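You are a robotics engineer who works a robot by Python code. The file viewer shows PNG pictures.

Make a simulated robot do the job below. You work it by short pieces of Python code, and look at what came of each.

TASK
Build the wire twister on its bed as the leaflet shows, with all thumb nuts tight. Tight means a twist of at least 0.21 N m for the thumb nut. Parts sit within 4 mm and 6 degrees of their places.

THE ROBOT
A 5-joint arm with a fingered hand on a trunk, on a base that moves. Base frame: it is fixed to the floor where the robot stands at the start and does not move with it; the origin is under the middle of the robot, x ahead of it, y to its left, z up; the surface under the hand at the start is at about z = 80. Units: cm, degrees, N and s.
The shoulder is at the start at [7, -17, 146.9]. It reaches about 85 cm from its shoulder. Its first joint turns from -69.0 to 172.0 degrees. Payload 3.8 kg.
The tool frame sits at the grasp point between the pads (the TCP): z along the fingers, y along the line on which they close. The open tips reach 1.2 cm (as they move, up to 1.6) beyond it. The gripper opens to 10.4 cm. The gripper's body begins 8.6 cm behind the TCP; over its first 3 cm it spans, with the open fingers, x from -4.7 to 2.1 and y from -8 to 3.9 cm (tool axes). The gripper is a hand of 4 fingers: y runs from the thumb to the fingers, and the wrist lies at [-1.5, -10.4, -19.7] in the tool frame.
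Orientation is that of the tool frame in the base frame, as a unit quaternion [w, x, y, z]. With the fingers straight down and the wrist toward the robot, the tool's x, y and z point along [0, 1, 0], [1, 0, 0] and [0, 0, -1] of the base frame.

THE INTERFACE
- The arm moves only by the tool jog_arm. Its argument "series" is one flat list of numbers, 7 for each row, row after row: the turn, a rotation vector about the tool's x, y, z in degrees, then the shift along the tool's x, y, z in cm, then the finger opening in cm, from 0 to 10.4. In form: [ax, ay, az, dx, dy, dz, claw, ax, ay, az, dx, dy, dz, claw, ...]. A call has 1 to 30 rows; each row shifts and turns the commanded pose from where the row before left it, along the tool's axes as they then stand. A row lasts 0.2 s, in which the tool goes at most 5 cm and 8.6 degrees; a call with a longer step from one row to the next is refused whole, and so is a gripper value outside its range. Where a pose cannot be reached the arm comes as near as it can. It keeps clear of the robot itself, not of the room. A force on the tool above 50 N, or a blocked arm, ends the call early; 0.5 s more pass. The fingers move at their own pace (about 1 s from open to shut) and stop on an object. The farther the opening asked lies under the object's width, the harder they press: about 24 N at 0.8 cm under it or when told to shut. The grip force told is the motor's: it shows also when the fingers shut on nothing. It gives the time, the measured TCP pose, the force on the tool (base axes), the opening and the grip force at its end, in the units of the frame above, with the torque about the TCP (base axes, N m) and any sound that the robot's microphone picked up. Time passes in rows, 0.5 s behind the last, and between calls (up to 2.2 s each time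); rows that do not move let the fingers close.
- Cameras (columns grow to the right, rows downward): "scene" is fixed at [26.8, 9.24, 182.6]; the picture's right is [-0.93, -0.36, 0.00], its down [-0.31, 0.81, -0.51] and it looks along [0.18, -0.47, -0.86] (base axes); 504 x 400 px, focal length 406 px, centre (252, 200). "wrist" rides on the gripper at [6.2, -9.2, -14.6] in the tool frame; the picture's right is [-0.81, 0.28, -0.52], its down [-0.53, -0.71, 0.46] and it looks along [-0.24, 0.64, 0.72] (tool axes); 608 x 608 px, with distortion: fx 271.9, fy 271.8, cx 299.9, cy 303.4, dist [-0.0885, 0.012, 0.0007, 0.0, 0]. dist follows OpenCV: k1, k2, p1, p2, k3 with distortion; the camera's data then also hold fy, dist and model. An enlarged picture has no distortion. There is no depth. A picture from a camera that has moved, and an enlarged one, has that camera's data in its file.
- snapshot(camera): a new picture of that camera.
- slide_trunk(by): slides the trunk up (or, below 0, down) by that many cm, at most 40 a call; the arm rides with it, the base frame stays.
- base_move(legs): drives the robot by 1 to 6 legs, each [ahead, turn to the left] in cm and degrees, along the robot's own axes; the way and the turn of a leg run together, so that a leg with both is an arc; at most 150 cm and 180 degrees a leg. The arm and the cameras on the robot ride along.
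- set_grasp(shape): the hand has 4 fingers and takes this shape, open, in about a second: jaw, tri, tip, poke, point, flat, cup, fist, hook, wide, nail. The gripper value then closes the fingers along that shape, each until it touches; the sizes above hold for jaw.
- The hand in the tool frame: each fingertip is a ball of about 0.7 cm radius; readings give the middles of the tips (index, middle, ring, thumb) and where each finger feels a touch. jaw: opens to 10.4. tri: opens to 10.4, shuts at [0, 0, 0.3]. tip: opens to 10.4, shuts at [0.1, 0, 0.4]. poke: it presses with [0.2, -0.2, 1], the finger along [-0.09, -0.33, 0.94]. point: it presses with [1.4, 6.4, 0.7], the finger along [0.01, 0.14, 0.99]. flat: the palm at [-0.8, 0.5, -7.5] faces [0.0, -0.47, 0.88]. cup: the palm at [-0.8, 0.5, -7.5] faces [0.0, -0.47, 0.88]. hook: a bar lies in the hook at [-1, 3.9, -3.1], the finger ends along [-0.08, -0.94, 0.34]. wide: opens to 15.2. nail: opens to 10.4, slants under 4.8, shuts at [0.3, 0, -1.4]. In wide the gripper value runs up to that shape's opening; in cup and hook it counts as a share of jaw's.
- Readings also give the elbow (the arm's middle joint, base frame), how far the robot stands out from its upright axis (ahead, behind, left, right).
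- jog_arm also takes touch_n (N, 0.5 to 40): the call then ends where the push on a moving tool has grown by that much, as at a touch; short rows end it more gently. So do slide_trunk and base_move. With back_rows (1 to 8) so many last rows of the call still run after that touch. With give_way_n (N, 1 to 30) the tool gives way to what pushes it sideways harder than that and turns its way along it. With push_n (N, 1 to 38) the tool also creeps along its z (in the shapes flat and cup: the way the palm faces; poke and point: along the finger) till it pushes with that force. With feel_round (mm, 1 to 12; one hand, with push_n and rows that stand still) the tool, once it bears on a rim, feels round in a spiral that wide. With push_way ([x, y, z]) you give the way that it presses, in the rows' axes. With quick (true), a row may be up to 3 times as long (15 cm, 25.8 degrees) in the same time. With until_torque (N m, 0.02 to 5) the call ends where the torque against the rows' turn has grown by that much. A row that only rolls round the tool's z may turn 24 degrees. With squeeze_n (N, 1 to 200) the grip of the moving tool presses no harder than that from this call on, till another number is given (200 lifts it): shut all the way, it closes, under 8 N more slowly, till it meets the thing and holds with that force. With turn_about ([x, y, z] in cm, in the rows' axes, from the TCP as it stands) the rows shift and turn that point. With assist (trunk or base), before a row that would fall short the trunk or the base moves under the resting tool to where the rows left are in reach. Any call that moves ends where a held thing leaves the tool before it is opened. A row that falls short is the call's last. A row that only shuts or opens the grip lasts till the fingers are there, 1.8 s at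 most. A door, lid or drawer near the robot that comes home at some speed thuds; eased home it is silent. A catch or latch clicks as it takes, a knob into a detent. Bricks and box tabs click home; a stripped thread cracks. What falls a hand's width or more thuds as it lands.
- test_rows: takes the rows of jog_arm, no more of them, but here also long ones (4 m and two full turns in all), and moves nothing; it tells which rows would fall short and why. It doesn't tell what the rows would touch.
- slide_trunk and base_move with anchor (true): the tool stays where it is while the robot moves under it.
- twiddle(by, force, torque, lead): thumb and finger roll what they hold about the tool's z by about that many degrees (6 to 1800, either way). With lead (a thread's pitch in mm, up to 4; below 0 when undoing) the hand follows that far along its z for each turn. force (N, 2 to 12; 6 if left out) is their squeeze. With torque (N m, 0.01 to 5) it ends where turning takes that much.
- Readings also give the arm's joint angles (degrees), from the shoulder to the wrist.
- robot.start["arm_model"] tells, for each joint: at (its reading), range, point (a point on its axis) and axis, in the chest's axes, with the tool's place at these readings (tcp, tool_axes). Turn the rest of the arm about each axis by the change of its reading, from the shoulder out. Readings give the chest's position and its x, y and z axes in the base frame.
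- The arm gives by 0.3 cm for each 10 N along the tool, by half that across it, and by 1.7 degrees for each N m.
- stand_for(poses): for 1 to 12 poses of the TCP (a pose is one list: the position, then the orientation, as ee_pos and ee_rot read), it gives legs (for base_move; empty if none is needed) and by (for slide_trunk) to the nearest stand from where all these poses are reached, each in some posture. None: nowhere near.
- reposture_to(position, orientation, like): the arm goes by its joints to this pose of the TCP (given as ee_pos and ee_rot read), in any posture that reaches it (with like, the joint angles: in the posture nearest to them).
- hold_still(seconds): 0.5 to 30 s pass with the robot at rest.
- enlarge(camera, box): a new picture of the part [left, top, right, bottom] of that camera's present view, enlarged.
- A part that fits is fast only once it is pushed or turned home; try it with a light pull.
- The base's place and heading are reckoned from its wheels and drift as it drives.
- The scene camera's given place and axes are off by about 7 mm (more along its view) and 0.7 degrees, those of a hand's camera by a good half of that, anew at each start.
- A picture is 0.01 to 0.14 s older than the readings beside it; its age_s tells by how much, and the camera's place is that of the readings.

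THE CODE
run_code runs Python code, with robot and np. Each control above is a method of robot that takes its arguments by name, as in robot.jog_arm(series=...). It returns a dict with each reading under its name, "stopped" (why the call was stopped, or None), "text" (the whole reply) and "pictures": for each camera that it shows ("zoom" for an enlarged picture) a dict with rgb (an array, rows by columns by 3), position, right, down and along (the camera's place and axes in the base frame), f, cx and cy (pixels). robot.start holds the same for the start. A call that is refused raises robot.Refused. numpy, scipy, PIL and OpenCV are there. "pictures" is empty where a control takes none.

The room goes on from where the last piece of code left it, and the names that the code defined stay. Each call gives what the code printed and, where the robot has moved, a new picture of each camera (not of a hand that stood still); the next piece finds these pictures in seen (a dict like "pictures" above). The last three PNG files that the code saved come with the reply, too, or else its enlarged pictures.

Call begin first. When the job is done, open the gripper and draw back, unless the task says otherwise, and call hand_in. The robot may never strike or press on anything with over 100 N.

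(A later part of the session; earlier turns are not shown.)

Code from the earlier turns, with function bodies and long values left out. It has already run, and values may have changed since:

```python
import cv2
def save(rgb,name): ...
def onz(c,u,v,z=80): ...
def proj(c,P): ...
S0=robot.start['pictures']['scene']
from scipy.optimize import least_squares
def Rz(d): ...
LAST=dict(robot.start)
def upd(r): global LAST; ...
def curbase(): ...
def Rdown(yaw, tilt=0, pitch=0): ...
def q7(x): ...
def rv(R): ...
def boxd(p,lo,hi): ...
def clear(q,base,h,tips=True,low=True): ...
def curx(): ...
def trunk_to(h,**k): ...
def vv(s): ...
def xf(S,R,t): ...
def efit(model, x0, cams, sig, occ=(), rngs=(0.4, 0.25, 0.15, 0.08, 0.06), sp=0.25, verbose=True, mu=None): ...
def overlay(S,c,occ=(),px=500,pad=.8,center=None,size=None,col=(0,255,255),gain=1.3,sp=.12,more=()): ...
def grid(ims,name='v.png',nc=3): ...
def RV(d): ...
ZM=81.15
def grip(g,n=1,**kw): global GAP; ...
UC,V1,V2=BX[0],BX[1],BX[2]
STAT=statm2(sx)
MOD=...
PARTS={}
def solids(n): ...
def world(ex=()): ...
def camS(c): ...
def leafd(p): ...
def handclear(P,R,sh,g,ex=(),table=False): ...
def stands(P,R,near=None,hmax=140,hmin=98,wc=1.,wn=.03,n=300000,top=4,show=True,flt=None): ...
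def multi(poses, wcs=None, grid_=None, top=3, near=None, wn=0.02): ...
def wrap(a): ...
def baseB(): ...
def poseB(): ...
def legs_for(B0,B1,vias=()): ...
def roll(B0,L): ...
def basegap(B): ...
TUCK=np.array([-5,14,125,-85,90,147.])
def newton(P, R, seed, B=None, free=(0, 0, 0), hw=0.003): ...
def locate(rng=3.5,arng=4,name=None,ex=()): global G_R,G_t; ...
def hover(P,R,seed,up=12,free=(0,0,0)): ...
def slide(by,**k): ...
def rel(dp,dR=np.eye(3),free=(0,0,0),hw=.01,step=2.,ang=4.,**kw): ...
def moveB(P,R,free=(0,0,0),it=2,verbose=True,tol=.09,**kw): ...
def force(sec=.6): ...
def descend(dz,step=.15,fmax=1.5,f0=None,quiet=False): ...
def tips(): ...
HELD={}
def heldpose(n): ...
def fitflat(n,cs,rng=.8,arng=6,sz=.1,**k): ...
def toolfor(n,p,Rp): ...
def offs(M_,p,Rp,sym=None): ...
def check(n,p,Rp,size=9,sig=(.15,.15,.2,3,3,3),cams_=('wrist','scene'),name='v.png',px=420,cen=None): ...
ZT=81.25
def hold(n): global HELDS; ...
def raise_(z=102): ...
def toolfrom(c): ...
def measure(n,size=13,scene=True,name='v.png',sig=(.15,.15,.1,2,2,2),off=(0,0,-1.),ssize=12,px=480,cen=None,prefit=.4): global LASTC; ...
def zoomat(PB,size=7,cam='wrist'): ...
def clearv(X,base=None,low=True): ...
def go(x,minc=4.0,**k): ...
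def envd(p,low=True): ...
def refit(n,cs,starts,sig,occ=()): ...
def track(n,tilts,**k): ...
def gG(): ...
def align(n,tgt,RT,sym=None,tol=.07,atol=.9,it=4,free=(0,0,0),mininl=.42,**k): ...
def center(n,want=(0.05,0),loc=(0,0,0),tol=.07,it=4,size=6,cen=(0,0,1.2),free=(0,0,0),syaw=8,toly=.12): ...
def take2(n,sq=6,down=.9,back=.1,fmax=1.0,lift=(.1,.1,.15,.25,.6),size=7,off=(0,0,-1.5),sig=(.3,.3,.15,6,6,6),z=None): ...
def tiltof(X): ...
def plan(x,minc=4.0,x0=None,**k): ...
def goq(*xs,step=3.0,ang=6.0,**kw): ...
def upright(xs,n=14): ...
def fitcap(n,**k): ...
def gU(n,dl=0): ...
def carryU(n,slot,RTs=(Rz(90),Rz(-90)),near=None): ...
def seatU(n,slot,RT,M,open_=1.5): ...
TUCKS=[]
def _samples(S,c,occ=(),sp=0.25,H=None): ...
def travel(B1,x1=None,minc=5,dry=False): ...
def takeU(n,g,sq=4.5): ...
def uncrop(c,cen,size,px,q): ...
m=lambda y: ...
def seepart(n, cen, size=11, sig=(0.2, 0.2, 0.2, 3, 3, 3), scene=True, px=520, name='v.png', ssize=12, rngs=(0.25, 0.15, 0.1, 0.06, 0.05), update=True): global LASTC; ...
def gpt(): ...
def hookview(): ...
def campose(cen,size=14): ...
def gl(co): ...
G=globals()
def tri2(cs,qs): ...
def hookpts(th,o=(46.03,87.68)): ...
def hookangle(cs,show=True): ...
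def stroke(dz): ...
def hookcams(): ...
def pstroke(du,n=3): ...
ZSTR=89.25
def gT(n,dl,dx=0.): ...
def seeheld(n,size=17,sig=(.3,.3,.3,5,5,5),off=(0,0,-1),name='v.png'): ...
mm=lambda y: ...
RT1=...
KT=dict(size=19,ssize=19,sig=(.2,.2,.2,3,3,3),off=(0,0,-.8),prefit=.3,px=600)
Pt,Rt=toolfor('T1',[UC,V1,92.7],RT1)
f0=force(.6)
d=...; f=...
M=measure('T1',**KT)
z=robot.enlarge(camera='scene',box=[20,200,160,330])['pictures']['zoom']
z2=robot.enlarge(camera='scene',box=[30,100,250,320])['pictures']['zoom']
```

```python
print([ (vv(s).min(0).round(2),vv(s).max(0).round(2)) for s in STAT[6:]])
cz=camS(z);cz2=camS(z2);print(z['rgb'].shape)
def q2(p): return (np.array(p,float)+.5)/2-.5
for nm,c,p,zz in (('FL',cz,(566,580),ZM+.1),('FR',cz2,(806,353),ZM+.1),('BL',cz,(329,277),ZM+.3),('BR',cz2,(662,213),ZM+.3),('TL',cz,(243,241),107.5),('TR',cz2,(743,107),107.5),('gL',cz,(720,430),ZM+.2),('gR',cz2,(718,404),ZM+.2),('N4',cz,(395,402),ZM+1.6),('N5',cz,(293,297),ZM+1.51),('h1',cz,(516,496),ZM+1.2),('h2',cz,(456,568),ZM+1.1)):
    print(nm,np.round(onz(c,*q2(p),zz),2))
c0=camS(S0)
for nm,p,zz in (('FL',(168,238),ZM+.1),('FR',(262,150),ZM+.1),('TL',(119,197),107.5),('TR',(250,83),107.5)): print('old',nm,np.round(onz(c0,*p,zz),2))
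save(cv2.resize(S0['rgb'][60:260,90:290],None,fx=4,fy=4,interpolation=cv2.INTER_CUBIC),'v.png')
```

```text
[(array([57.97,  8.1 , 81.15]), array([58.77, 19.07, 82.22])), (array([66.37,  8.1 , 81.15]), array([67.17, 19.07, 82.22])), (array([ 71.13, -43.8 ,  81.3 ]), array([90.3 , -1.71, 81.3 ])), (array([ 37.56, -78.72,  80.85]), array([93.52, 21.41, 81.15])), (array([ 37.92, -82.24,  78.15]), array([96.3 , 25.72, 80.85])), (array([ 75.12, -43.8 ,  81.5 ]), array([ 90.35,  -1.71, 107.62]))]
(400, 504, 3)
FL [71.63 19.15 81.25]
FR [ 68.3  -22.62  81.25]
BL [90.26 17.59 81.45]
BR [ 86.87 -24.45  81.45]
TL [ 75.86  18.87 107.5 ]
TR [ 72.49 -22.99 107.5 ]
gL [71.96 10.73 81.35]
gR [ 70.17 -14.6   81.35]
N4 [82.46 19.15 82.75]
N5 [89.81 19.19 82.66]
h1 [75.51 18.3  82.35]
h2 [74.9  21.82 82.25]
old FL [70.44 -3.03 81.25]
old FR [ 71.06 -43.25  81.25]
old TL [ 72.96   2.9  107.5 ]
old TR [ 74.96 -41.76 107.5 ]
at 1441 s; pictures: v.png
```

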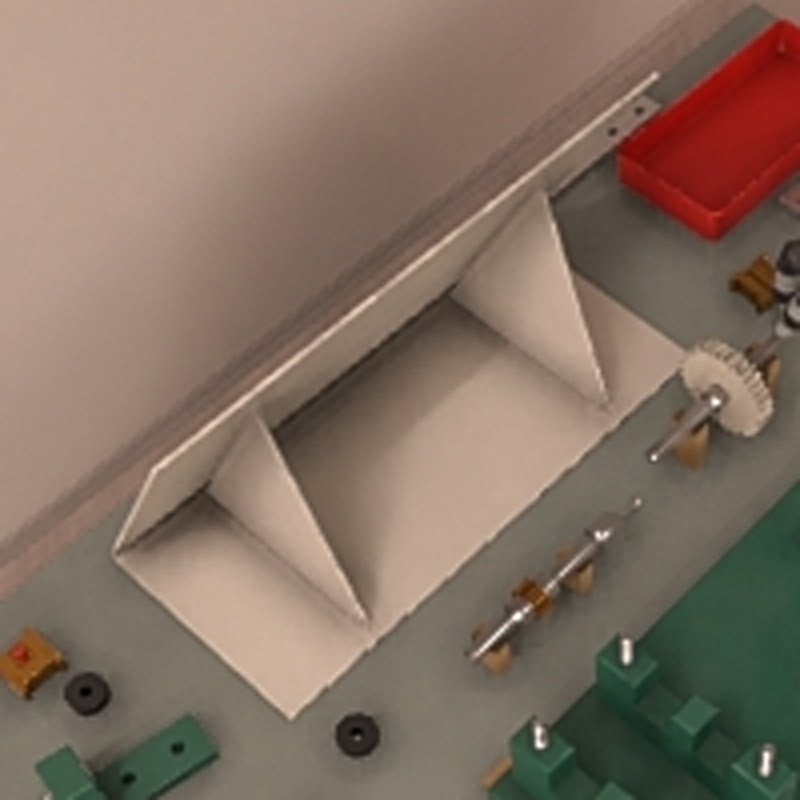

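```python
LEAF0=np.array([71.13,-22.75]);LEAFP=np.array([69.97,-1.73,-4.56])   # front edge middle: old, and now (u,v,yaw)
def leafT(p,pose=None):
    pose=LEAFP if pose is None else pose
    return (p-np.r_[LEAF0,0])@Rz(pose[2]).T+np.r_[pose[:2],0]
def leafTi(p): return (p-np.r_[LEAFP[:2],0])@Rz(LEAFP[2])+np.r_[LEAF0,0]
if '_leafd0' not in G: _leafd0=leafd;STAT0=list(STAT)
def leafd(p): return _leafd0(leafTi(p))
def setleaf(pose):
    global LEAFP
    LEAFP=np.array(pose,float);STAT[8]=('line',leafT(STAT0[8][1]));STAT[11]=leafT(STAT0[11])
setleaf(LEAFP)
GUS=[np.array([[71.7,v_+s_,ZM+.1],[89.9,v_+s_,ZM+.1],[80.9,v_+s_,97.1]]) for v_ in (-10.1,-35.4) for s_ in (-.15,.15)]
def leafm(pose): return [('line',leafT(STAT0[8][1],pose)),leafT(STAT0[11],pose),leafT(np.vstack(GUS[:2]),pose),leafT(np.vstack(GUS[2:]),pose)]
yl=efit(leafm,LEAFP,[cz2],[1,1,2],rngs=(.8,.5,.3,.2,.15),sp=.4);setleaf(yl)
y0=efit(leafm,np.r_[LEAF0,0],[c0],[1,1,2],rngs=(.8,.5,.4),sp=.6)
a=PARTS['tail'];a['p']=np.array([75.5,18.2,ZM]);a['R']=Rz(9.8);a['on']=True
mt=lambda y:xf(MOD[a['k']],RV(y[3:])@a['R'],a['p']+y[:3])
y=efit(mt,np.zeros(6),[cz],[.5,.5,.2,6,3,5],rngs=(.6,.4,.25,.15,.1,.06),sp=.15);a['p'],a['R']=a['p']+y[:3],RV(y[3:])@a['R'];print(a['p'],np.degrees(rv(a['R'])))
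for n_,p_ in (('N4',(82.5,19.15)),('N5',(89.8,19.2))):
    PARTS[n_].update(p=np.r_[p_,ZM],on=True);fitflat(n_,[cz],rng=.5,arng=18,syaw=20,sz=.05)
print('post bottom corners',(np.array([(sx*1.74,yy,0) for yy in (5.64,7.95,-1.98) for sx in (1,-1)])@a['R'].T+a['p']).round(2))
grid([overlay(world(),cz,center=np.array([78,19,83.]),size=24,px=800,sp=.25),overlay(leafm(LEAFP),cz2,center=np.array([80,-2,88.]),size=56,px=800,sp=.5)])
```

```text
fit n=347 inl=0.37 x [69.864 -1.758 -4.516] sd [0.01  0.013 0.038]
fit n=275 inl=0.13 x [ 71.011 -23.047  -0.112] sd [0.032 0.045 0.135]
fit n=352 inl=0.46 x [-0.028  0.097 -0.031  2.068  1.266  1.672] sd [0.09  0.025 0.17  0.332 0.347 0.241]
[75.472 18.297 81.119] [ 2.172  1.087 11.471]
N4 [ 82.457  19.108  81.152 -17.039] inl 0.53 n 142
N5 [89.739 19.19  81.151 -3.938] inl 0.57 n 138
post bottom corners [[76.06 24.17 81.32]
 [72.65 23.47 81.37]
 [75.6  26.43 81.41]
 [72.19 25.74 81.46]
 [77.57 16.7  81.01]
 [74.16 16.01 81.07]]
at 1441 s; pictures: v.png
```

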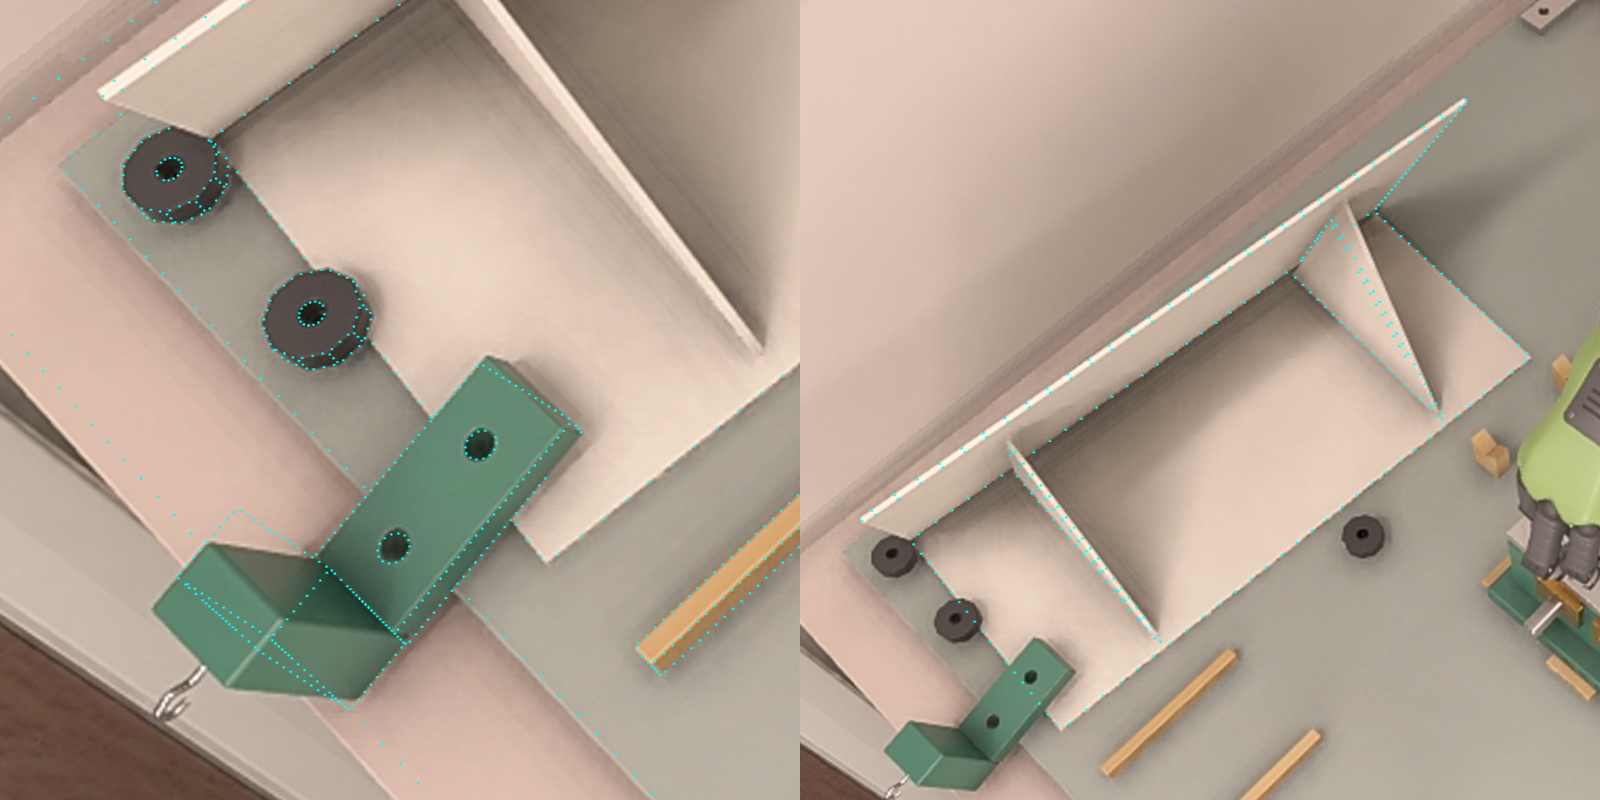

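```python
img=uncrop(cz,np.array([78,19,83.]),24,800,[(153,608),(208,543),(278,618),(228,686),(489,356),(568,423),(479,445),(394,547),(358,698)])
obj=np.array([(1.74,7.95,6.28),(1.74,5.64,6.28),(-1.74,5.64,6.28),(-1.74,7.95,6.28),(1.82,-1.98,1.04),(-1.82,-1.98,1.04),(0,0,1.04),(0,3.733,1.04),(-1.74,7.95,0)])
a=PARTS['tail'];f_=lambda y:np.r_[(proj(cz,obj@(RV(y[3:])@Rz(10)).T+[75.5,18.2,81.5]+y[:3])-img).ravel(),y[2]*3]
s_=least_squares(f_,np.zeros(6));print(s_.x.round(2),abs(s_.fun).max());a['p']=np.array([75.5,18.2,81.5])+s_.x[:3];a['R']=RV(s_.x[3:])@Rz(10)
y=efit(mt,np.zeros(6),[cz],[.3,.3,.15,3,3,3],rngs=(.15,.1,.06),sp=.15);a['p'],a['R']=a['p']+y[:3],RV(y[3:])@a['R'];print(a['p'],np.degrees(rv(a['R'])))
print('bottom corners',(np.array([(sx*1.74,yy,0) for yy in (5.64,7.95,-1.98) for sx in (1,-1)])@a['R'].T+a['p']).round(2))
grid([overlay(world(),cz,center=np.array([76,22,83.]),size=16,px=700,sp=.25)])
# grasps on the post: closing across x (3.48) or along y (2.31)
def gTail(dl,y_=6.6,z_=5.2):
    def g_():
        a=PARTS['tail'];R=a['R']@Rdown(dl);return a['p']+a['R']@[0,y_,z_],R
    return g_
for dl in (0,180,90,-90):
    P,R=gTail(dl,6.8)();print(dl,handclear(P,R,'tri',5.,['tail']));stands(P,R,wc=.6,top=2)
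```

```text
[ -0.24  -0.26   0.08 -16.52  -0.18  -8.14] 1.7230285027034995
fit n=393 inl=0.67 x [-0.026  0.036  0.063  0.027 -0.817 -0.241] sd [0.059 0.014 0.112 0.285 0.296 0.2  ]
[75.235 17.978 81.645] [-16.444   0.48    1.437]
bottom corners [[76.83 23.43 80.03]
 [73.35 23.34 80.07]
 [76.77 25.64 79.38]
 [73.29 25.56 79.42]
 [77.03 16.12 82.19]
 [73.55 16.04 82.23]]
0 [('N4', 4.86), ('leaf', 7.72), ('doorhandle', 8.24)]
  B [ 57.  83. -38.] x [-44. 125. 113.  -9.  85. 115.] cl 10.5 dh 1.1 dr 0.3 dq 4.7 sc 2.0
  B [56. 95.  9.] x [-42.  56.  36.  32.  51. 140.] cl 10.5 dh 1.2 dr 0.6 dq 3.9 sc 2.2
180 [('doorhandle', 1.09), ('leaf', 4.37), ('N4', 5.61)]
  B [ 58.  94. -14.] x [ 23.  38.  36. -88. 146. 139.] cl -2.6 dh 1.6 dr 1.0 dq 4.6 sc 111.5
  B [41. 86. -1.] x [ 31.  36.  33. -98. 155. 136.] cl -2.6 dh 2.0 dr 1.2 dq 5.3 sc 113.6
90 [('leaf', 0.38), ('N4', 6.02), ('doorhandle', 8.52)]
  B [16. 48. 18.] x [-60. 139.  81.  40.  71. 117.] cl -2.3 dh 1.4 dr 0.7 dq 4.4 sc 114.8
  B [ 7. 15. 48.] x [-58. 139.  69.  43. 100. 112.] cl -2.3 dh 1.8 dr 1.0 dq 5.2 sc 115.1
-90 [('doorhandle', 4.29), ('N4', 5.35), ('leaf', 7.78)]
  B [40. 84. 18.] x [-31.  50.  77. -71. 124. 140.] cl 9.6 dh 0.4 dr 0.9 dq 4.5 sc 2.2
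  B [19. 77. 34.] x [ -1.  48.  38. -64. 111. 140.] cl 9.6 dh 0.8 dr 0.7 dq 4.7 sc 2.2
at 1441 s; pictures: v.png
```

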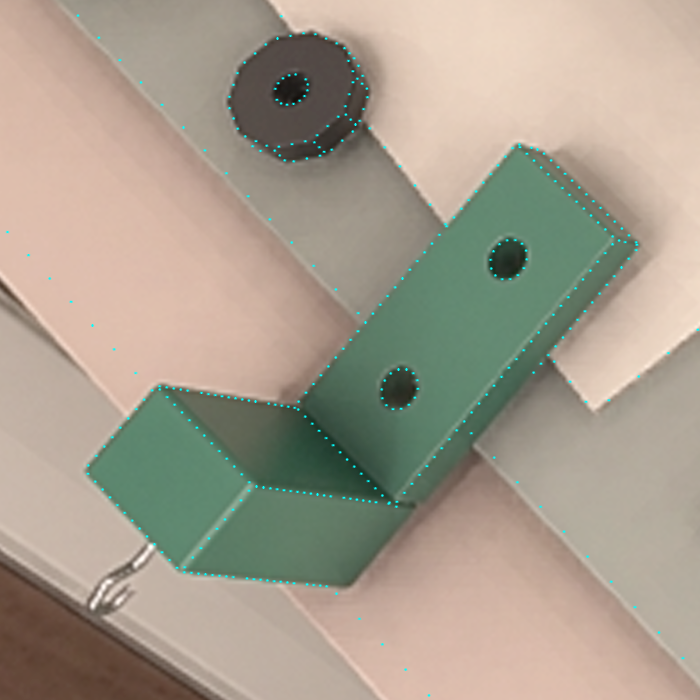

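```python
a=PARTS['tail'];e_=(a['p']-cz['position']);e_/=np.linalg.norm(e_)
nrm=a['R'][:,2];k_=((np.array([75,21.41,ZM])-a['p'])@nrm)/(e_@nrm);a['p']=a['p']+k_*e_;print(a['p'],(np.array([0,7.95,0])@a['R'].T+a['p']))
gt=gTail(0,6.8,5.3)
Pd=np.array([62.6,6.5+6.8,ZT+5.3])
o=multi([[gt()],[(Pd,Rdown(0))]],wcs=[1,.7],top=4)
```

```text
[74.962 17.979 82.163] [74.756 25.602 79.914]
B [ 57.5  80.5 -37.5] tot 7.6
      [-45. 123. 119. -16.  83. 116.   0.] 3.3
      [-51. 110.  76.  37.  80. 120.   0.] 4.3
B [ 42.5  78.  -22.5] tot 8.5
      [-49. 130. 114. -22. 101. 117.   0.] 4.5
      [-52. 105.  80.  24.  87. 123.   0.] 4.0
B [35.  78.   7.5] tot 9.1
      [-50.  81.  94. -21.  76. 132.   0.] 5.0
      [-52.  72.  52.  33.  78. 135.   0.] 4.2
B [52.5 85.5 -7.5] tot 9.7
      [-49.  73.  87.  -5.  56. 136.   0.] 4.3
      [-54.  79.  41.  54.  73. 128.   0.] 5.4
at 1441 s; pictures: none, as the robot has not moved
```

```python
if '_envd1' not in G: _envd1=envd
XTRA={'tailx':([70,15,79],[80,30,88.5])}
def envd(p,low=True):
    d=_envd1(p,low)
    if low:
        for k,(lo,hi) in XTRA.items(): d[k]=boxd(p,lo,hi)
    return d
S_=dict(B=o[0]['B'],x=o[0]['xs'][0])
grip(5.2,4)
print(clearv(curx()));raise_(106);travel(S_['B'],S_['x'],dry=True)
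```

```text
[5.703]
raised to [ 48.3  -9.4 106. ]
Traceback (most recent call last):
  File "code161", line 10, in <module>
    print(clearv(curx()));raise_(106);travel(S_['B'],S_['x'],dry=True)
                                      ~~~~~~^^^^^^^^^^^^^^^^^^^^^^^^^^
  File "code107", line 13, in travel
    if not opts: raise Exception('no base path')
                 ^^^^^^^^^^^^^^^^^^^^^^^^^^^^^^^
Exception: no base path
at 1444 s; pictures: scene, wrist
```

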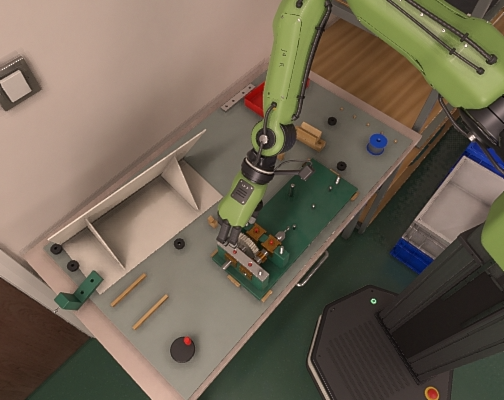

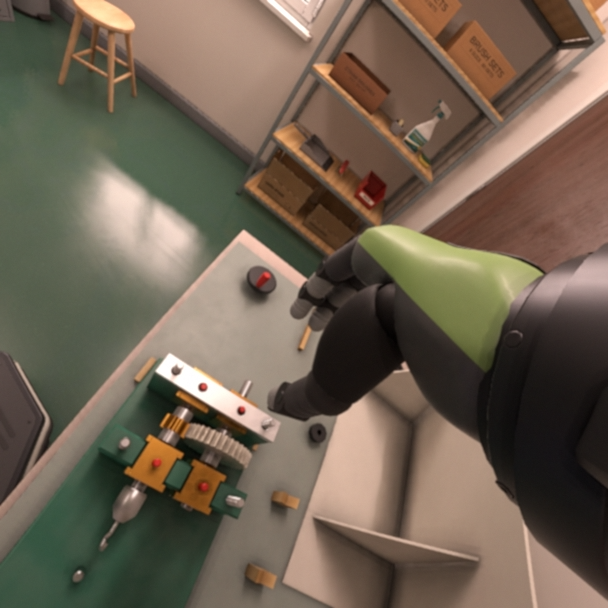

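```python
B0=baseB();B1=S_['B'];print(B0,B1,curx())
for vias in ([],[(0,52)],[(2,62)],[(-5,70)],[(2,75)],[(2,82)],[(0,50),(25,80)]):
    L=legs_for(B0,B1,vias);path=roll(B0,L);bg=basegap(path).min()
    print(vias,np.round(L).tolist(),'gap %.1f'%bg,[round(min(clearv(np.r_[x[:5],147],base=b_)[0] for b_ in path),1) for x in [curx(),S_['x']]+list(TUCKS)+[TUCK]])
print(TUCKS,TUCK)
```

```text
[  2.94  -35.881  66.751] [ 57.5  80.5 -37.5] [-47.5  113.7  121.   -14.4   92.1  140.78]
[] [[0.0, -2.0], [129.0, 0.0], [0.0, -102.0]] gap -21.4 [np.float64(-19.3), np.float64(-23.1), np.float64(-10.9), np.float64(-12.5), np.float64(-13.2), np.float64(-11.6), np.float64(-12.0), np.float64(-15.8), np.float64(-18.2)]
[(0, 52)] [[0.0, 25.0], [88.0, 0.0], [0.0, -66.0], [64.0, 0.0], [0.0, -64.0]] gap 8.5 [np.float64(-19.0), np.float64(-23.0), np.float64(-9.4), np.float64(-6.8), np.float64(-9.4), np.float64(-7.6), np.float64(-11.8), np.float64(-15.3), np.float64(-18.1)]
[(2, 62)] [[0.0, 24.0], [98.0, 0.0], [0.0, -72.0], [59.0, 0.0], [0.0, -56.0]] gap 7.3 [np.float64(-17.6), np.float64(-21.9), np.float64(-7.6), np.float64(-6.3), np.float64(-6.4), np.float64(-5.9), np.float64(-11.8), np.float64(-14.1), np.float64(-17.2)]
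[(-5, 70)] [[0.0, 28.0], [106.0, 0.0], [0.0, -85.0], [63.0, 0.0], [0.0, -47.0]] gap 8.5 [np.float64(-14.8), np.float64(-19.2), np.float64(-6.2), np.float64(-4.2), np.float64(-6.7), np.float64(-3.2), np.float64(-11.1), np.float64(-11.7), np.float64(-15.0)]
[(2, 75)] [[0.0, 24.0], [111.0, 0.0], [0.0, -85.0], [56.0, 0.0], [0.0, -43.0]] gap 7.2 [np.float64(-13.1), np.float64(-17.6), np.float64(-6.6), np.float64(-1.6), np.float64(-6.5), np.float64(-1.9), np.float64(-10.5), np.float64(-10.3), np.float64(-13.6)]
[(2, 82)] [[0.0, 24.0], [118.0, 0.0], [0.0, -92.0], [56.0, 0.0], [0.0, -36.0]] gap 7.2 [np.float64(-9.5), np.float64(-13.9), np.float64(-6.3), np.float64(1.8), np.float64(-4.1), np.float64(0.3), np.float64(-8.6), np.float64(-7.0), np.float64(-10.4)]
[(0, 50), (25, 80)] [[0.0, 25.0], [86.0, 0.0], [0.0, -42.0], [39.0, 0.0], [0.0, -49.0], [33.0, 0.0], [0.0, -38.0]] gap 8.5 [np.float64(-10.8), np.float64(-15.2), np.float64(-6.0), np.float64(1.5), np.float64(-5.8), np.float64(-0.2), np.float64(-9.3), np.float64(-8.2), np.float64(-11.6)]
[array([-25.073,  27.254, 137.578, -81.205,  43.589, 147.   ]), array([ -32.825,   44.124,  136.14 , -104.174,  103.49 ,  147.   ]), array([-32.825,  44.124, 136.14 , -84.227,  76.502, 147.   ]), array([-23.451, 139.21 , 137.72 ,  16.553,  84.552, 147.   ]), array([-27.037, 139.964, 133.781,  -0.501, 107.88 , 147.   ]), array([  -2.755,   19.629,  136.955, -102.021,   33.904,  147.   ])] [ -5.  14. 125. -85.  90. 147.]
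at 1444 s; pictures: none, as the robot has not moved
```

```python
import itertools
def route_opts(B0,B1,viasets):
    for vias in viasets:
        pts=[np.array(v,float) for v in vias]+[np.array(B1[:2],float)]
        for dirs in itertools.product((1,-1),repeat=len(pts)):
            p=np.array(B0[:2]);th=B0[2];seg=[]
            for q,dr in zip(pts,dirs):
                d=q-p;n=np.linalg.norm(d)
                if n>.4: t=wrap(np.degrees(np.arctan2(d[1],d[0]))+(180 if dr<0 else 0)-th);th+=t;seg+=[[0,t],[dr*n,0]];p=q
            seg.append([0,wrap(B1[2]-th)]);ti=[i for i,s in enumerate(seg) if s[0]==0 and abs(s[1])>120]
            for fl_ in itertools.product((0,1),repeat=len(ti)):
                L=[]
                for i,s in enumerate(seg):
                    if i in ti and fl_[ti.index(i)]: t=s[1]-360*np.sign(s[1]);L+=[[0,t/2],[0,t/2]]
                    elif abs(s[0])+abs(s[1])>.2: L.append([float(s[0]),float(s[1])])
                if L: yield L
def travel(B1,x1=None,minc=5,dry=False,extra=()):
    B0=baseB();opts=[];x0=curx();cands=[]
    for L in route_opts(B0,B1,[[],[(0,52)],[(2,62)],[(0,80)],[(-10,-30)],[(-5,-20)],[(B0[0]-12,B0[1]+14)],[(B1[0]-12,B1[1]+14)],[(B0[0]-15,B0[1])]]+list(extra)):
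        path=roll(B0,L);bg=basegap(path).min()
        if bg<min(2.5,basegap(path[[0,-1]]).min()-.3): continue
        cands.append((sum(abs(a)+.4*abs(t) for a,t in L),L,path,bg))
    tk=sorted(TUCKS,key=lambda t:np.linalg.norm((t-x0)[:5])+(np.linalg.norm((t-x1)[:5]) if x1 is not None else 0))
    xs=[x0]+([x1] if x1 is not None else [])+tk+[TUCK];XX=np.array([np.r_[x[:5],147] for x in xs])
    for cost,L,path,bg in sorted(cands,key=lambda a:a[0])[:40]:
        if opts and cost>min(o_[0] for o_ in opts): break
        cs=np.min([clearv(XX,base=b_) for b_ in path],0)
        for k,c in enumerate(cs):
            if c>=minc: opts.append((cost+(0 if k<2 else 30 if k<8 else 80),L,k,xs[k],c,bg));break
    if not opts: raise Exception('no base path')
    _,L,k,x,c,bg=min(opts,key=lambda a:a[0]);print('legs',np.round(L,0).tolist(),'carry',k,'clear %.1f gap %.1f'%(c,bg))
    if dry: return
    if curx()[5]<146.5: trunk_to(147)
    if k: go(np.r_[x[:5],147])
    for i in range(0,len(L),6):
        r=upd(robot.base_move(legs=L[i:i+6]))
        if r['stopped']: raise Exception('base stopped: '+r['text'])
    print('base',baseB().round(1));return r
for oo in o:
    try: print(oo['B']);travel(oo['B'],oo['xs'][0],dry=True)
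    except Exception as e: print(e)
```

```text
[ 57.5  80.5 -37.5]
legs [[0.0, 25.0], [88.0, 0.0], [0.0, 114.0], [-64.0, 0.0], [0.0, 116.0]] carry 0 clear 7.1 gap 8.5
[ 42.5  78.  -22.5]
legs [[0.0, 25.0], [88.0, 0.0], [0.0, -60.0], [50.0, 0.0], [0.0, -54.0]] carry 3 clear 6.8 gap 8.7
[35.  78.   7.5]
legs [[0.0, 25.0], [88.0, 0.0], [0.0, -55.0], [44.0, 0.0], [0.0, -29.0]] carry 2 clear 10.7 gap 8.7
[52.5 85.5 -7.5]
legs [[0.0, 25.0], [88.0, 0.0], [0.0, 121.0], [-62.0, 0.0], [0.0, 140.0]] carry 3 clear 6.8 gap 8.7
at 1444 s; pictures: none, as the robot has not moved
```

```python
travel(S_['B'],S_['x'])
P,R=gt();x,y=hover(P,R,S_['x'],up=22);print(clearv(y));go(y);c=locate(rng=5,name='v.png')
```

```text
legs [[0.0, 25.0], [88.0, 0.0], [0.0, 114.0], [-64.0, 0.0], [0.0, 116.0]] carry 0 clear 7.1 gap 8.5
base [ 58.   82.3 -40.2]
ik [-42.2 127.7 116.5 -10.   86.1 113.8] err 0.0 [ 0.  0. -0.]
[5.436]
locate d [-1.904 -0.346  0.009 -0.016  0.059 -3.028] score 0.62/0.48 inl 0.35 n 789 base [ 56.506  81.94  -37.285]
at 1468 s; pictures: scene, wrist, v.png
```

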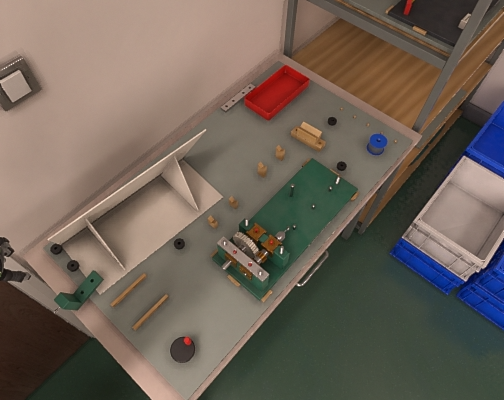

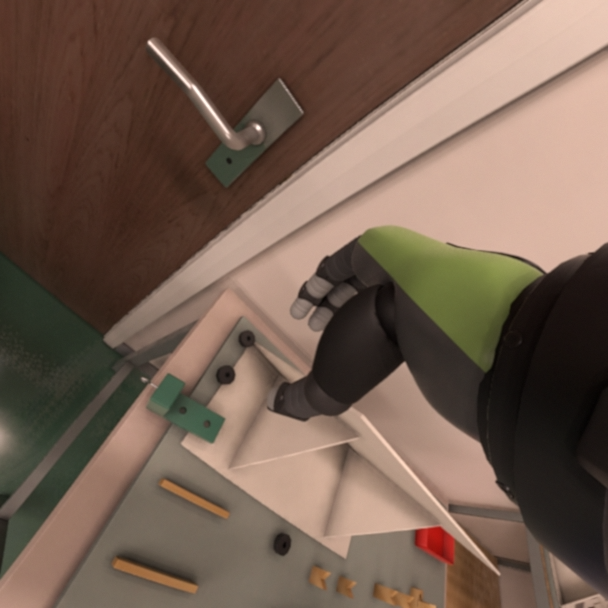

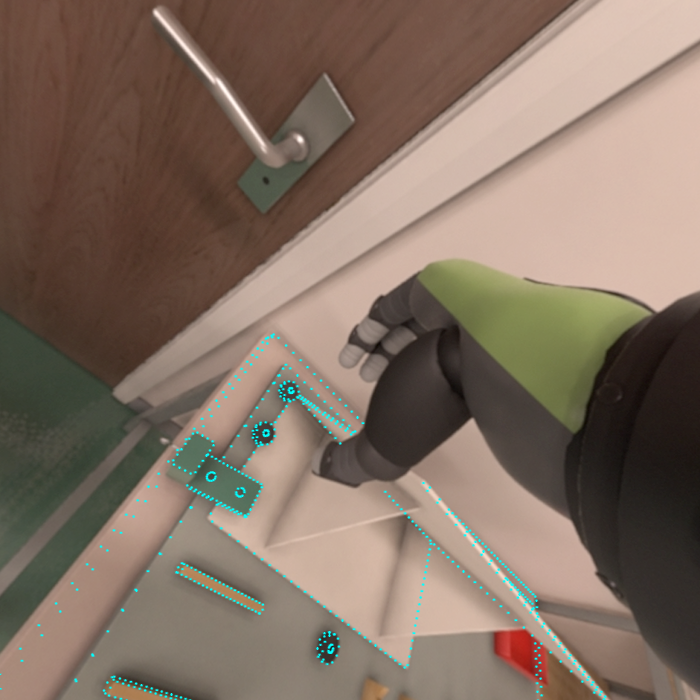

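```python
a=PARTS['tail'];cen=a['p']+a['R']@[0,4,2.5]
cs=[zoomat(cen,15),zoomat(cen,15,'scene')]
best=None
for dv in (0,.4,.8,1.2):
    for dr in (-3,0,3):
        y=efit(mt,np.r_[0,dv,-.25*dv,dr,0,0],cs,[.6,.8,.5,5,3,5],rngs=(.4,.25,.15,.1,.06),sp=.15,verbose=False)
        if best is None or efit.inl>best[0]: best=(efit.inl,y)
print(best);y=best[1]
grid([overlay(mt(y),c,center=cen,size=14,px=600,sp=.2,col=(255,0,255),more=[(world(),(),(0,255,255))]) for c in cs])
```

```text
(0.6526315789473685, array([ 0.044, -0.038, -0.046, -0.378, -0.003,  0.108]))
at 1468 s; pictures: v.png
```

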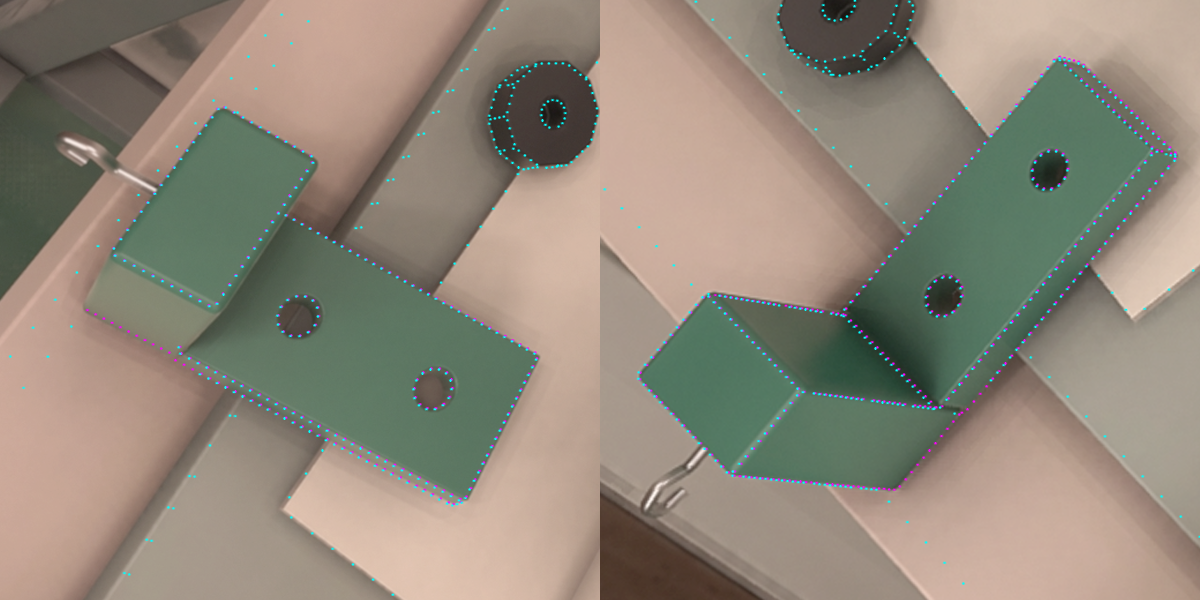

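```python
gt=gTail(0,6.76,4.8)
P,R=gt();print(handclear(P,R,'tri',5.2,['tail']))
moveB(P+[0,0,12],R,it=1);moveB(P+[0,0,6],R,it=2);slide(-2.5)
def seeloose(n,cen,size=14,sig=(.3,.3,.3,2,2,2),scene=False,px=520,name='v.png'):
    # part relative to the kinematic tool pose (no camera refinement)
    a=PARTS[n];cs=[zoomat(cen,size)]+([zoomat(cen,size,'scene')] if scene else [])
    m_=lambda y:xf(MOD[a['k']],RV(y[3:])@a['R'],a['p']+y[:3]);y=efit(m_,np.zeros(6),cs,sig,rngs=(.4,.25,.15,.1,.06,.05),sp=.12,verbose=False);S=m_(y)
    a['p'],a['R']=a['p']+y[:3],RV(y[3:])@a['R'];print(n,'moved',y.round(2),'inl %.2f n %d'%(efit.inl,efit.n))
    if name: grid([overlay(S,c,center=cen,size=size,px=px,sp=.2) for c in cs],name)
    return toolfrom(cs[0])
Pv,Rv=seeloose('tail',cen,sig=(.3,.3,.15,1,1,1));P,R=gt();print('need',P-Pv,np.degrees(rv(R@Rv.T)))
```

```text
[('N4', 4.88), ('leaf', 7.67), ('doorhandle', 8.46)]
moveB x [-43.9 124.9 116.1 -12.4  85.1 127.1] err [0.117 0.028 0.034] [ 0.25   0.063 -0.128] F [0.0, -0.3, -0.5]
moveB x [-44.2 125.1 116.  -12.5  85.3 121.1] err [0.149 0.144 0.144] [ 0.142 -0.118 -0.004] F [0.1, 0.8, 0.4]
tail moved [ 0.15 -0.08  0.1   0.32  0.06  0.64] inl 0.64 n 328
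need [ 0.035 -0.069 -3.228] [ 0.458 -0.061  0.636]
at 1474 s; pictures: scene, wrist, v.png
```

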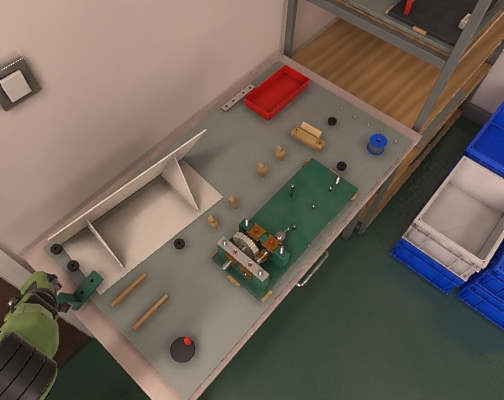

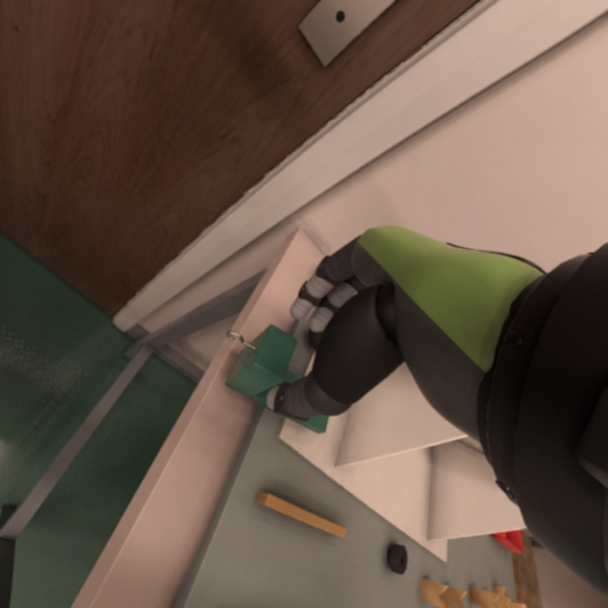

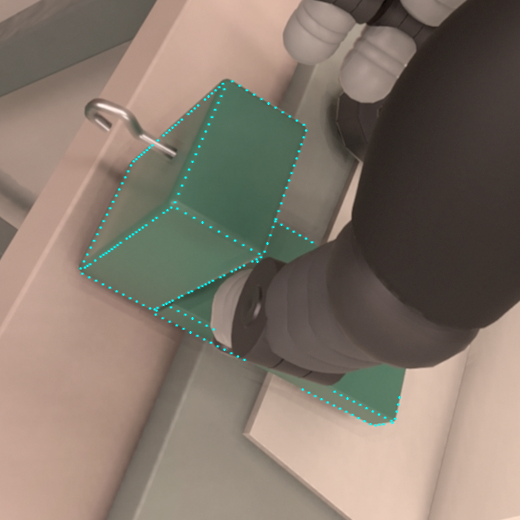

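```python
f0=force(.6);descend(3.2,.8,1.2,f0);grip(4.3,3)
for i in range(3):
    Pv,Rv=seeloose('tail',cen,size=12,sig=(.2,.2,.1,1,1,1));P,R=gt();d=P-Pv;print('need',d.round(2),(Rv.T@d).round(2),np.degrees(rv(R@Rv.T)).round(1))
    if abs((Rv.T@d)[0])<.08 and abs((Rv.T@d)[1])<.15: break
    rel(d-Rv[:,2]*(d@Rv[:,2]))
print(tips())
```

```text
87.45:(-0.3 0.2 0.2) 86.64:(0.2 -0.1 0.3) 85.82:(-0.2 0.3 0.3) 85.01:(0.1 0.3 0.3)
tail moved [-0.2   0.03 -0.01 -0.81 -0.28 -0.19] inl 0.68 n 240
need [ 0.08  0.08 -0.12] [0.1  0.08 0.09] [-0.5 -0.3  0.3]
tail moved [ 0.18  0.08  0.08 -0.13  0.05 -0.1 ] inl 0.65 n 246
need [-0.02 -0.04 -0.14] [ 0.   -0.02  0.15] [-0.5 -0.2  0.2]
['fingertips: [[0.92, 2.93, 0.4], [-0.84, 2.78, 0.37], [-2.49, -0.7, -5.63], [-0.08, -2.93, 0.31]]']
at 1482 s; pictures: scene, wrist, v.png
```

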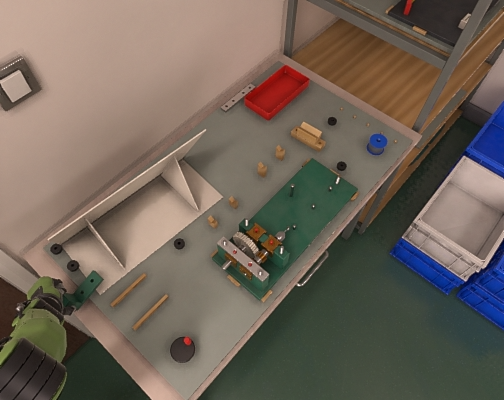

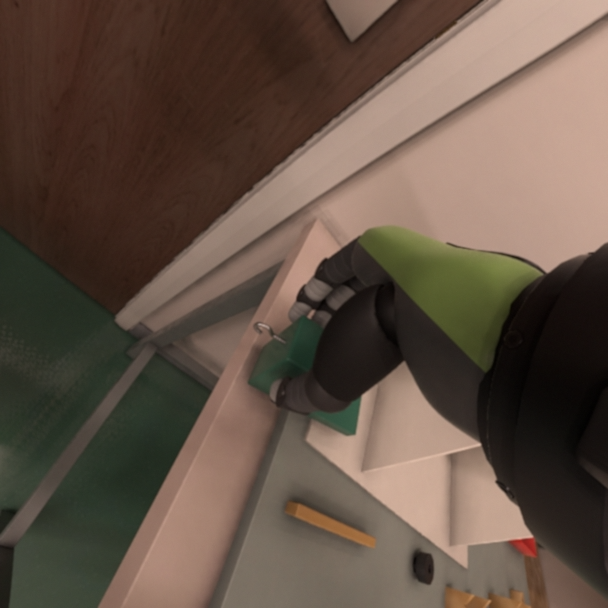

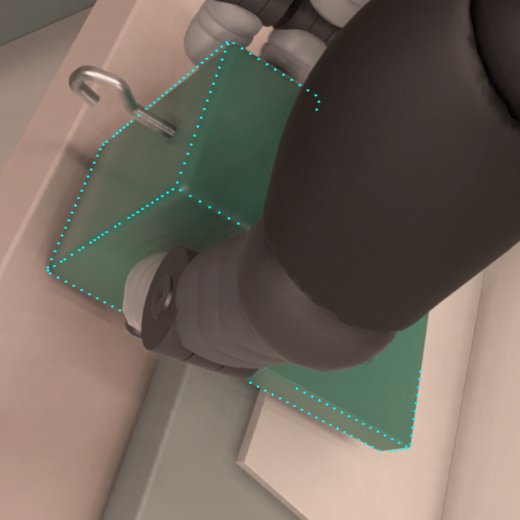

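```python
f0=force(1);a=PARTS['tail'];HELD['tail']=(Rv.T@(a['p']-Pv),Rv.T@a['R'])
grip(0.,1,squeeze_n=5);r=grip(0.,2,squeeze_n=13);print('closed',r['finger_gap'],r['grip_force'],tips(),force()-f0)
for s_ in (.15,.25,.4): slide(s_)
print(force(1)-f0);a['on']=False;seeheld('tail',size=13,off=(0,-2,-2))
Pk,Rk=poseB();Pd,Rd=toolfor('tail',[62.6,7.0,ZT],np.eye(3));seed=curx()
for P_,R_ in ((Pk+[0,0,3],Rk),(Pk+[-6,-2,3.4],RV(np.degrees(rv(Rd@Rk.T))*.4)@Rk),(np.r_[62.6,Pk[1]-6,Pd[2]+2.2],Rd),(Pd+[0,0,2.2],Rd)):
    seed,ep,er=newton(P_,R_,seed);print(P_.round(1),seed.round(0),round(ep,2),handclear(P_,R_,'tri',3.4,['tail']),clear(q7(seed),curbase()[0],seed[5],tips=False,low=False))
```

```text
closed 3.17 13.3 ['fingertips: [[0.85, 2.31, 0.44], [-0.9, 2.32, 0.45], [-2.51, -0.5, -6.48], [-0.02, -2.28, 0.36]]', 'touch: [[0.92, 1.76, 0.33], [-0.92, 1.79, 0.35], -, [-0.03, -1.91, 0.26]]'] [-0.513  1.441  0.12 ]
[ 0.229  0.101 -2.48 ]
inhand [-6.29 -0.01  5.47] d [ 0.51 -0.03  0.59  0.35  6.38 -0.24] inl 0.67 n 332
   tilt [-10.6   0.6   0. ] gap 3.17 ['touch: [[0.89, 1.79, 0.42], [-0.92, 1.78, 0.39], -, [0.01, -1.82, 0.28]]']
[74.8 25.8 88.8] [-44. 125. 116. -13.  86. 119.] 0.0 [('leaf', 6.65), ('doorhandle', 8.29), ('wall', 16.22)] (6.8, 'leaf')
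[68.8 23.8 89.2] [-48. 112. 108.  -3.  75. 125.] 0.0 [('leaf', 7.88), ('doorhandle', 14.69), ('wall', 22.24)] (8.8, 'leaf')
[62.6 19.8 88.3] [-51. 105.  92.  16.  72. 127.] 0.0 [('stat', 5.13), ('leaf', 8.04), ('doorhandle', 22.27)] (13.2, 'leaf')
[62.6 13.8 88.3] [-50. 110.  80.  29.  77. 122.] 0.0 [('stat', 5.03), ('leaf', 7.6), ('doorhandle', 25.61)] (12.8, 'leaf')
at 1489 s; pictures: scene, wrist, v.png
```

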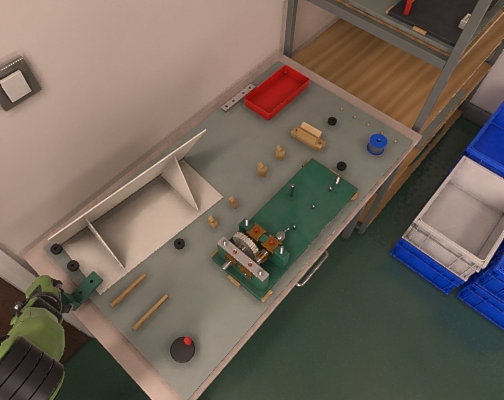

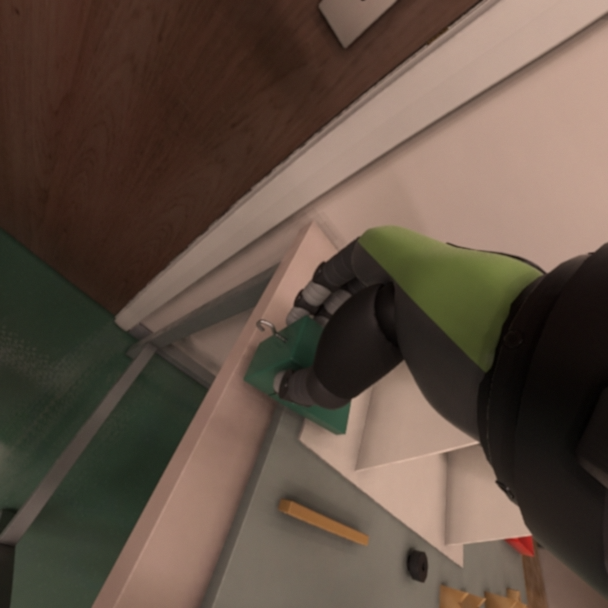

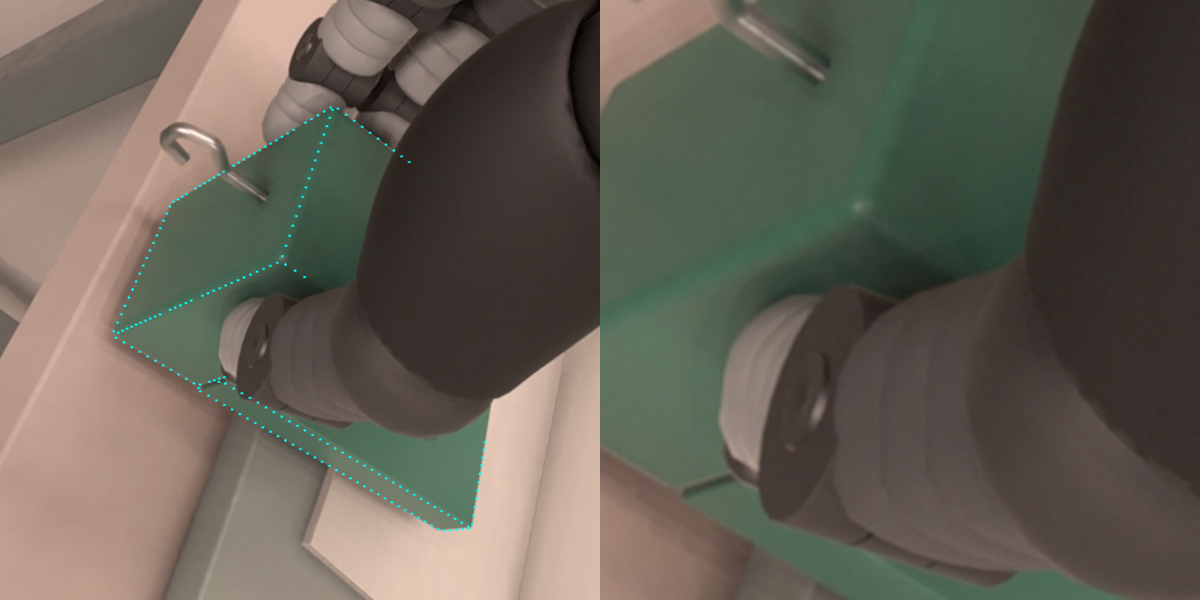

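```python
slide(3)
for P_,R_ in ((Pk+[-6,-2.5,3.6],RV(np.degrees(rv(Rd@Rk.T))*.4)@Rk),(np.r_[62.6,Pk[1]-6.5,Pd[2]+2.6],Rd)):
    moveB(P_,R_,it=1);print(tips()[1:])
seeheld('tail',size=13,off=(0,-2,-2),name=None)
Pd,Rd=toolfor('tail',[62.6,7.0,ZT],np.eye(3));moveB(Pd+[0,0,2.2],Rd,it=1);seeheld('tail',size=15,off=(0,-2,-2))
pp,Rp=heldpose('tail');print(pp,np.degrees(rv(Rp)))
```

```text
moveB x [-48.1 112.1 107.4  -3.1  75.1 125.1] err [-0.148 -0.059 -0.14 ] [ 0.272 -0.083  0.168] F [-0.1, 1.0, -2.3]
['touch: [[0.91, 1.77, 0.41], [-0.96, 1.74, 0.31], -, [-0.04, -1.8, 0.33]]']
moveB x [-51.2 105.2  91.   17.1  72.4 126.9] err [0.036 0.035 0.056] [-0.059  0.013 -0.201] F [0.0, -0.5, -2.4]
['touch: [[0.87, 1.73, 0.44], [-0.93, 1.89, 0.37], -, [0.03, -1.83, 0.28]]']
inhand [-6.11  0.03  5.61] d [ 0.18  0.04  0.13 -0.47  2.18 -0.92] inl 0.67 n 326
   tilt [ 2.2 -0.4  0. ] gap 2.96 ['touch: [[0.87, 1.73, 0.44], [-0.93, 1.89, 0.37], -, [0.03, -1.83, 0.28]]']
moveB x [-49.7 109.3  82.2  24.   76.2 122.6] err [-0.004 -0.075 -0.1  ] [-0.151  0.1   -0.035] F [-0.3, 0.2, -1.9]
inhand [-5.97 -0.2   5.75] d [ 0.15 -0.23  0.14 -0.03  1.32  1.97] inl 0.68 n 332
   tilt [ 1.5 -0.5  0. ] gap 3.01 ['touch: [[0.79, 1.89, 0.4], [-0.78, 1.71, 0.44], -, [-0.05, -1.75, 0.33]]']
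[62.392  7.219 83.372] [ 1.461 -0.436 -1.917]
at 1498 s; pictures: scene, wrist, v.png
```

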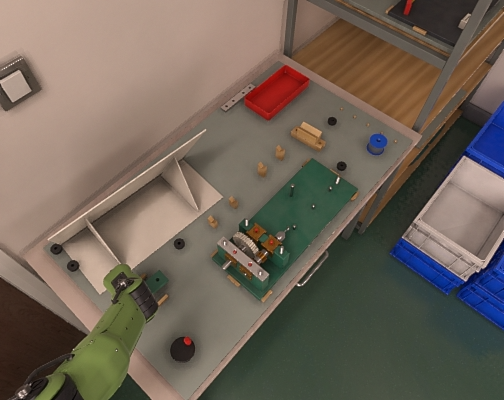

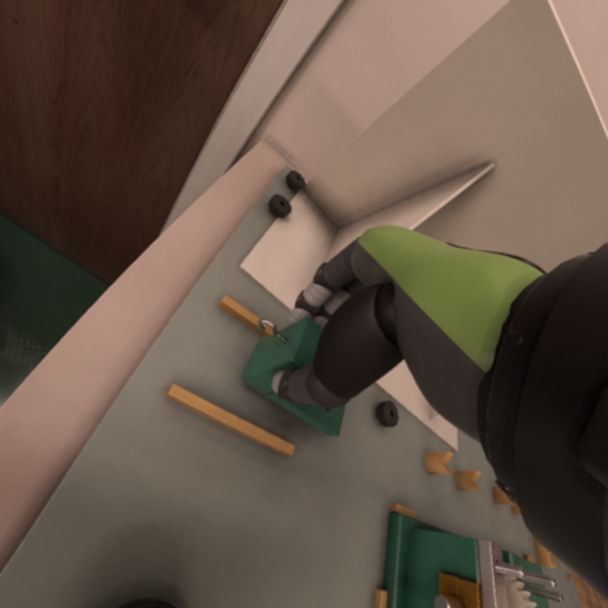

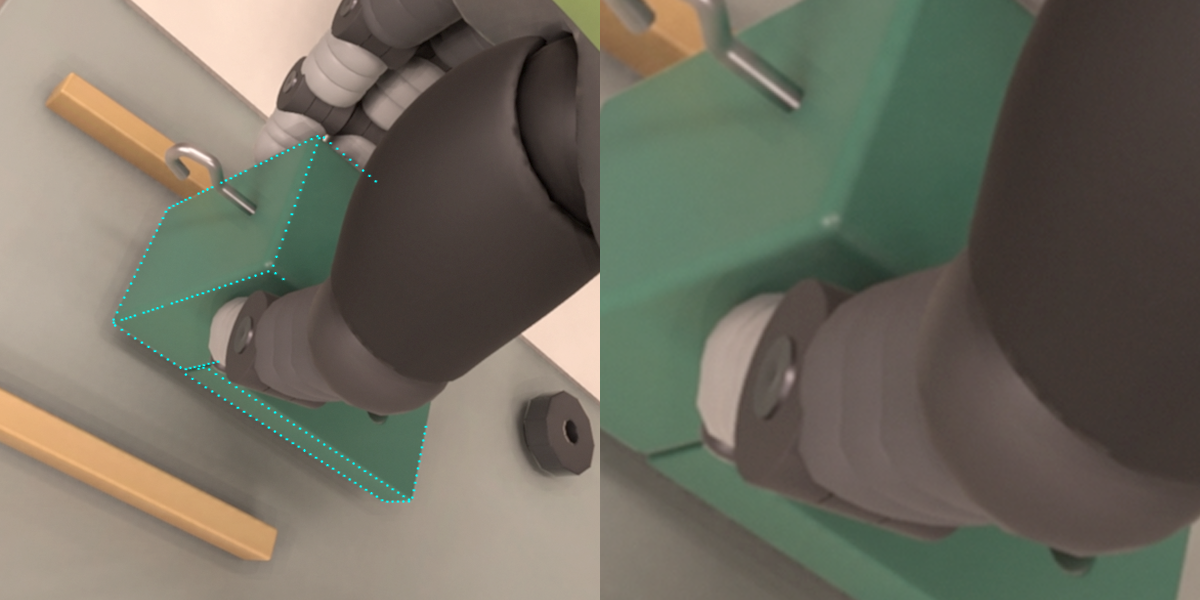

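```python
f0=force(.5);slide(-1.5);descend(1.2,.15,2.8,f0)
grip(5.0,4);hold(None);slide(8)
a=PARTS['tail'];a.update(p=np.r_[pp[:2],ZM],R=Rz(-1.9),on=True);XTRA.clear()
locate(rng=2);c=zoomat(a['p']+[0,4,2],15);fitflat('tail',[c],rng=.6,arng=4)
grid([overlay(solids('tail'),c,px=500,sp=.2)])
```

```text
86.49:(0.1 0.2 0.4) 86.33:(-0.3 0.2 0.5) 86.35:(-0.2 -0.2 0.5) 86.17:(-0.7 0.9 3.7)
locate d [ 0.025 -0.071  0.037 -0.097  0.053  0.268] score 0.62/0.41 inl 0.31 n 1160 base [ 56.764  82.078 -37.553]
tail [62.563  7.133 81.228 -1.637] inl 0.58 n 381
at 1510 s; pictures: scene, wrist, v.png
```

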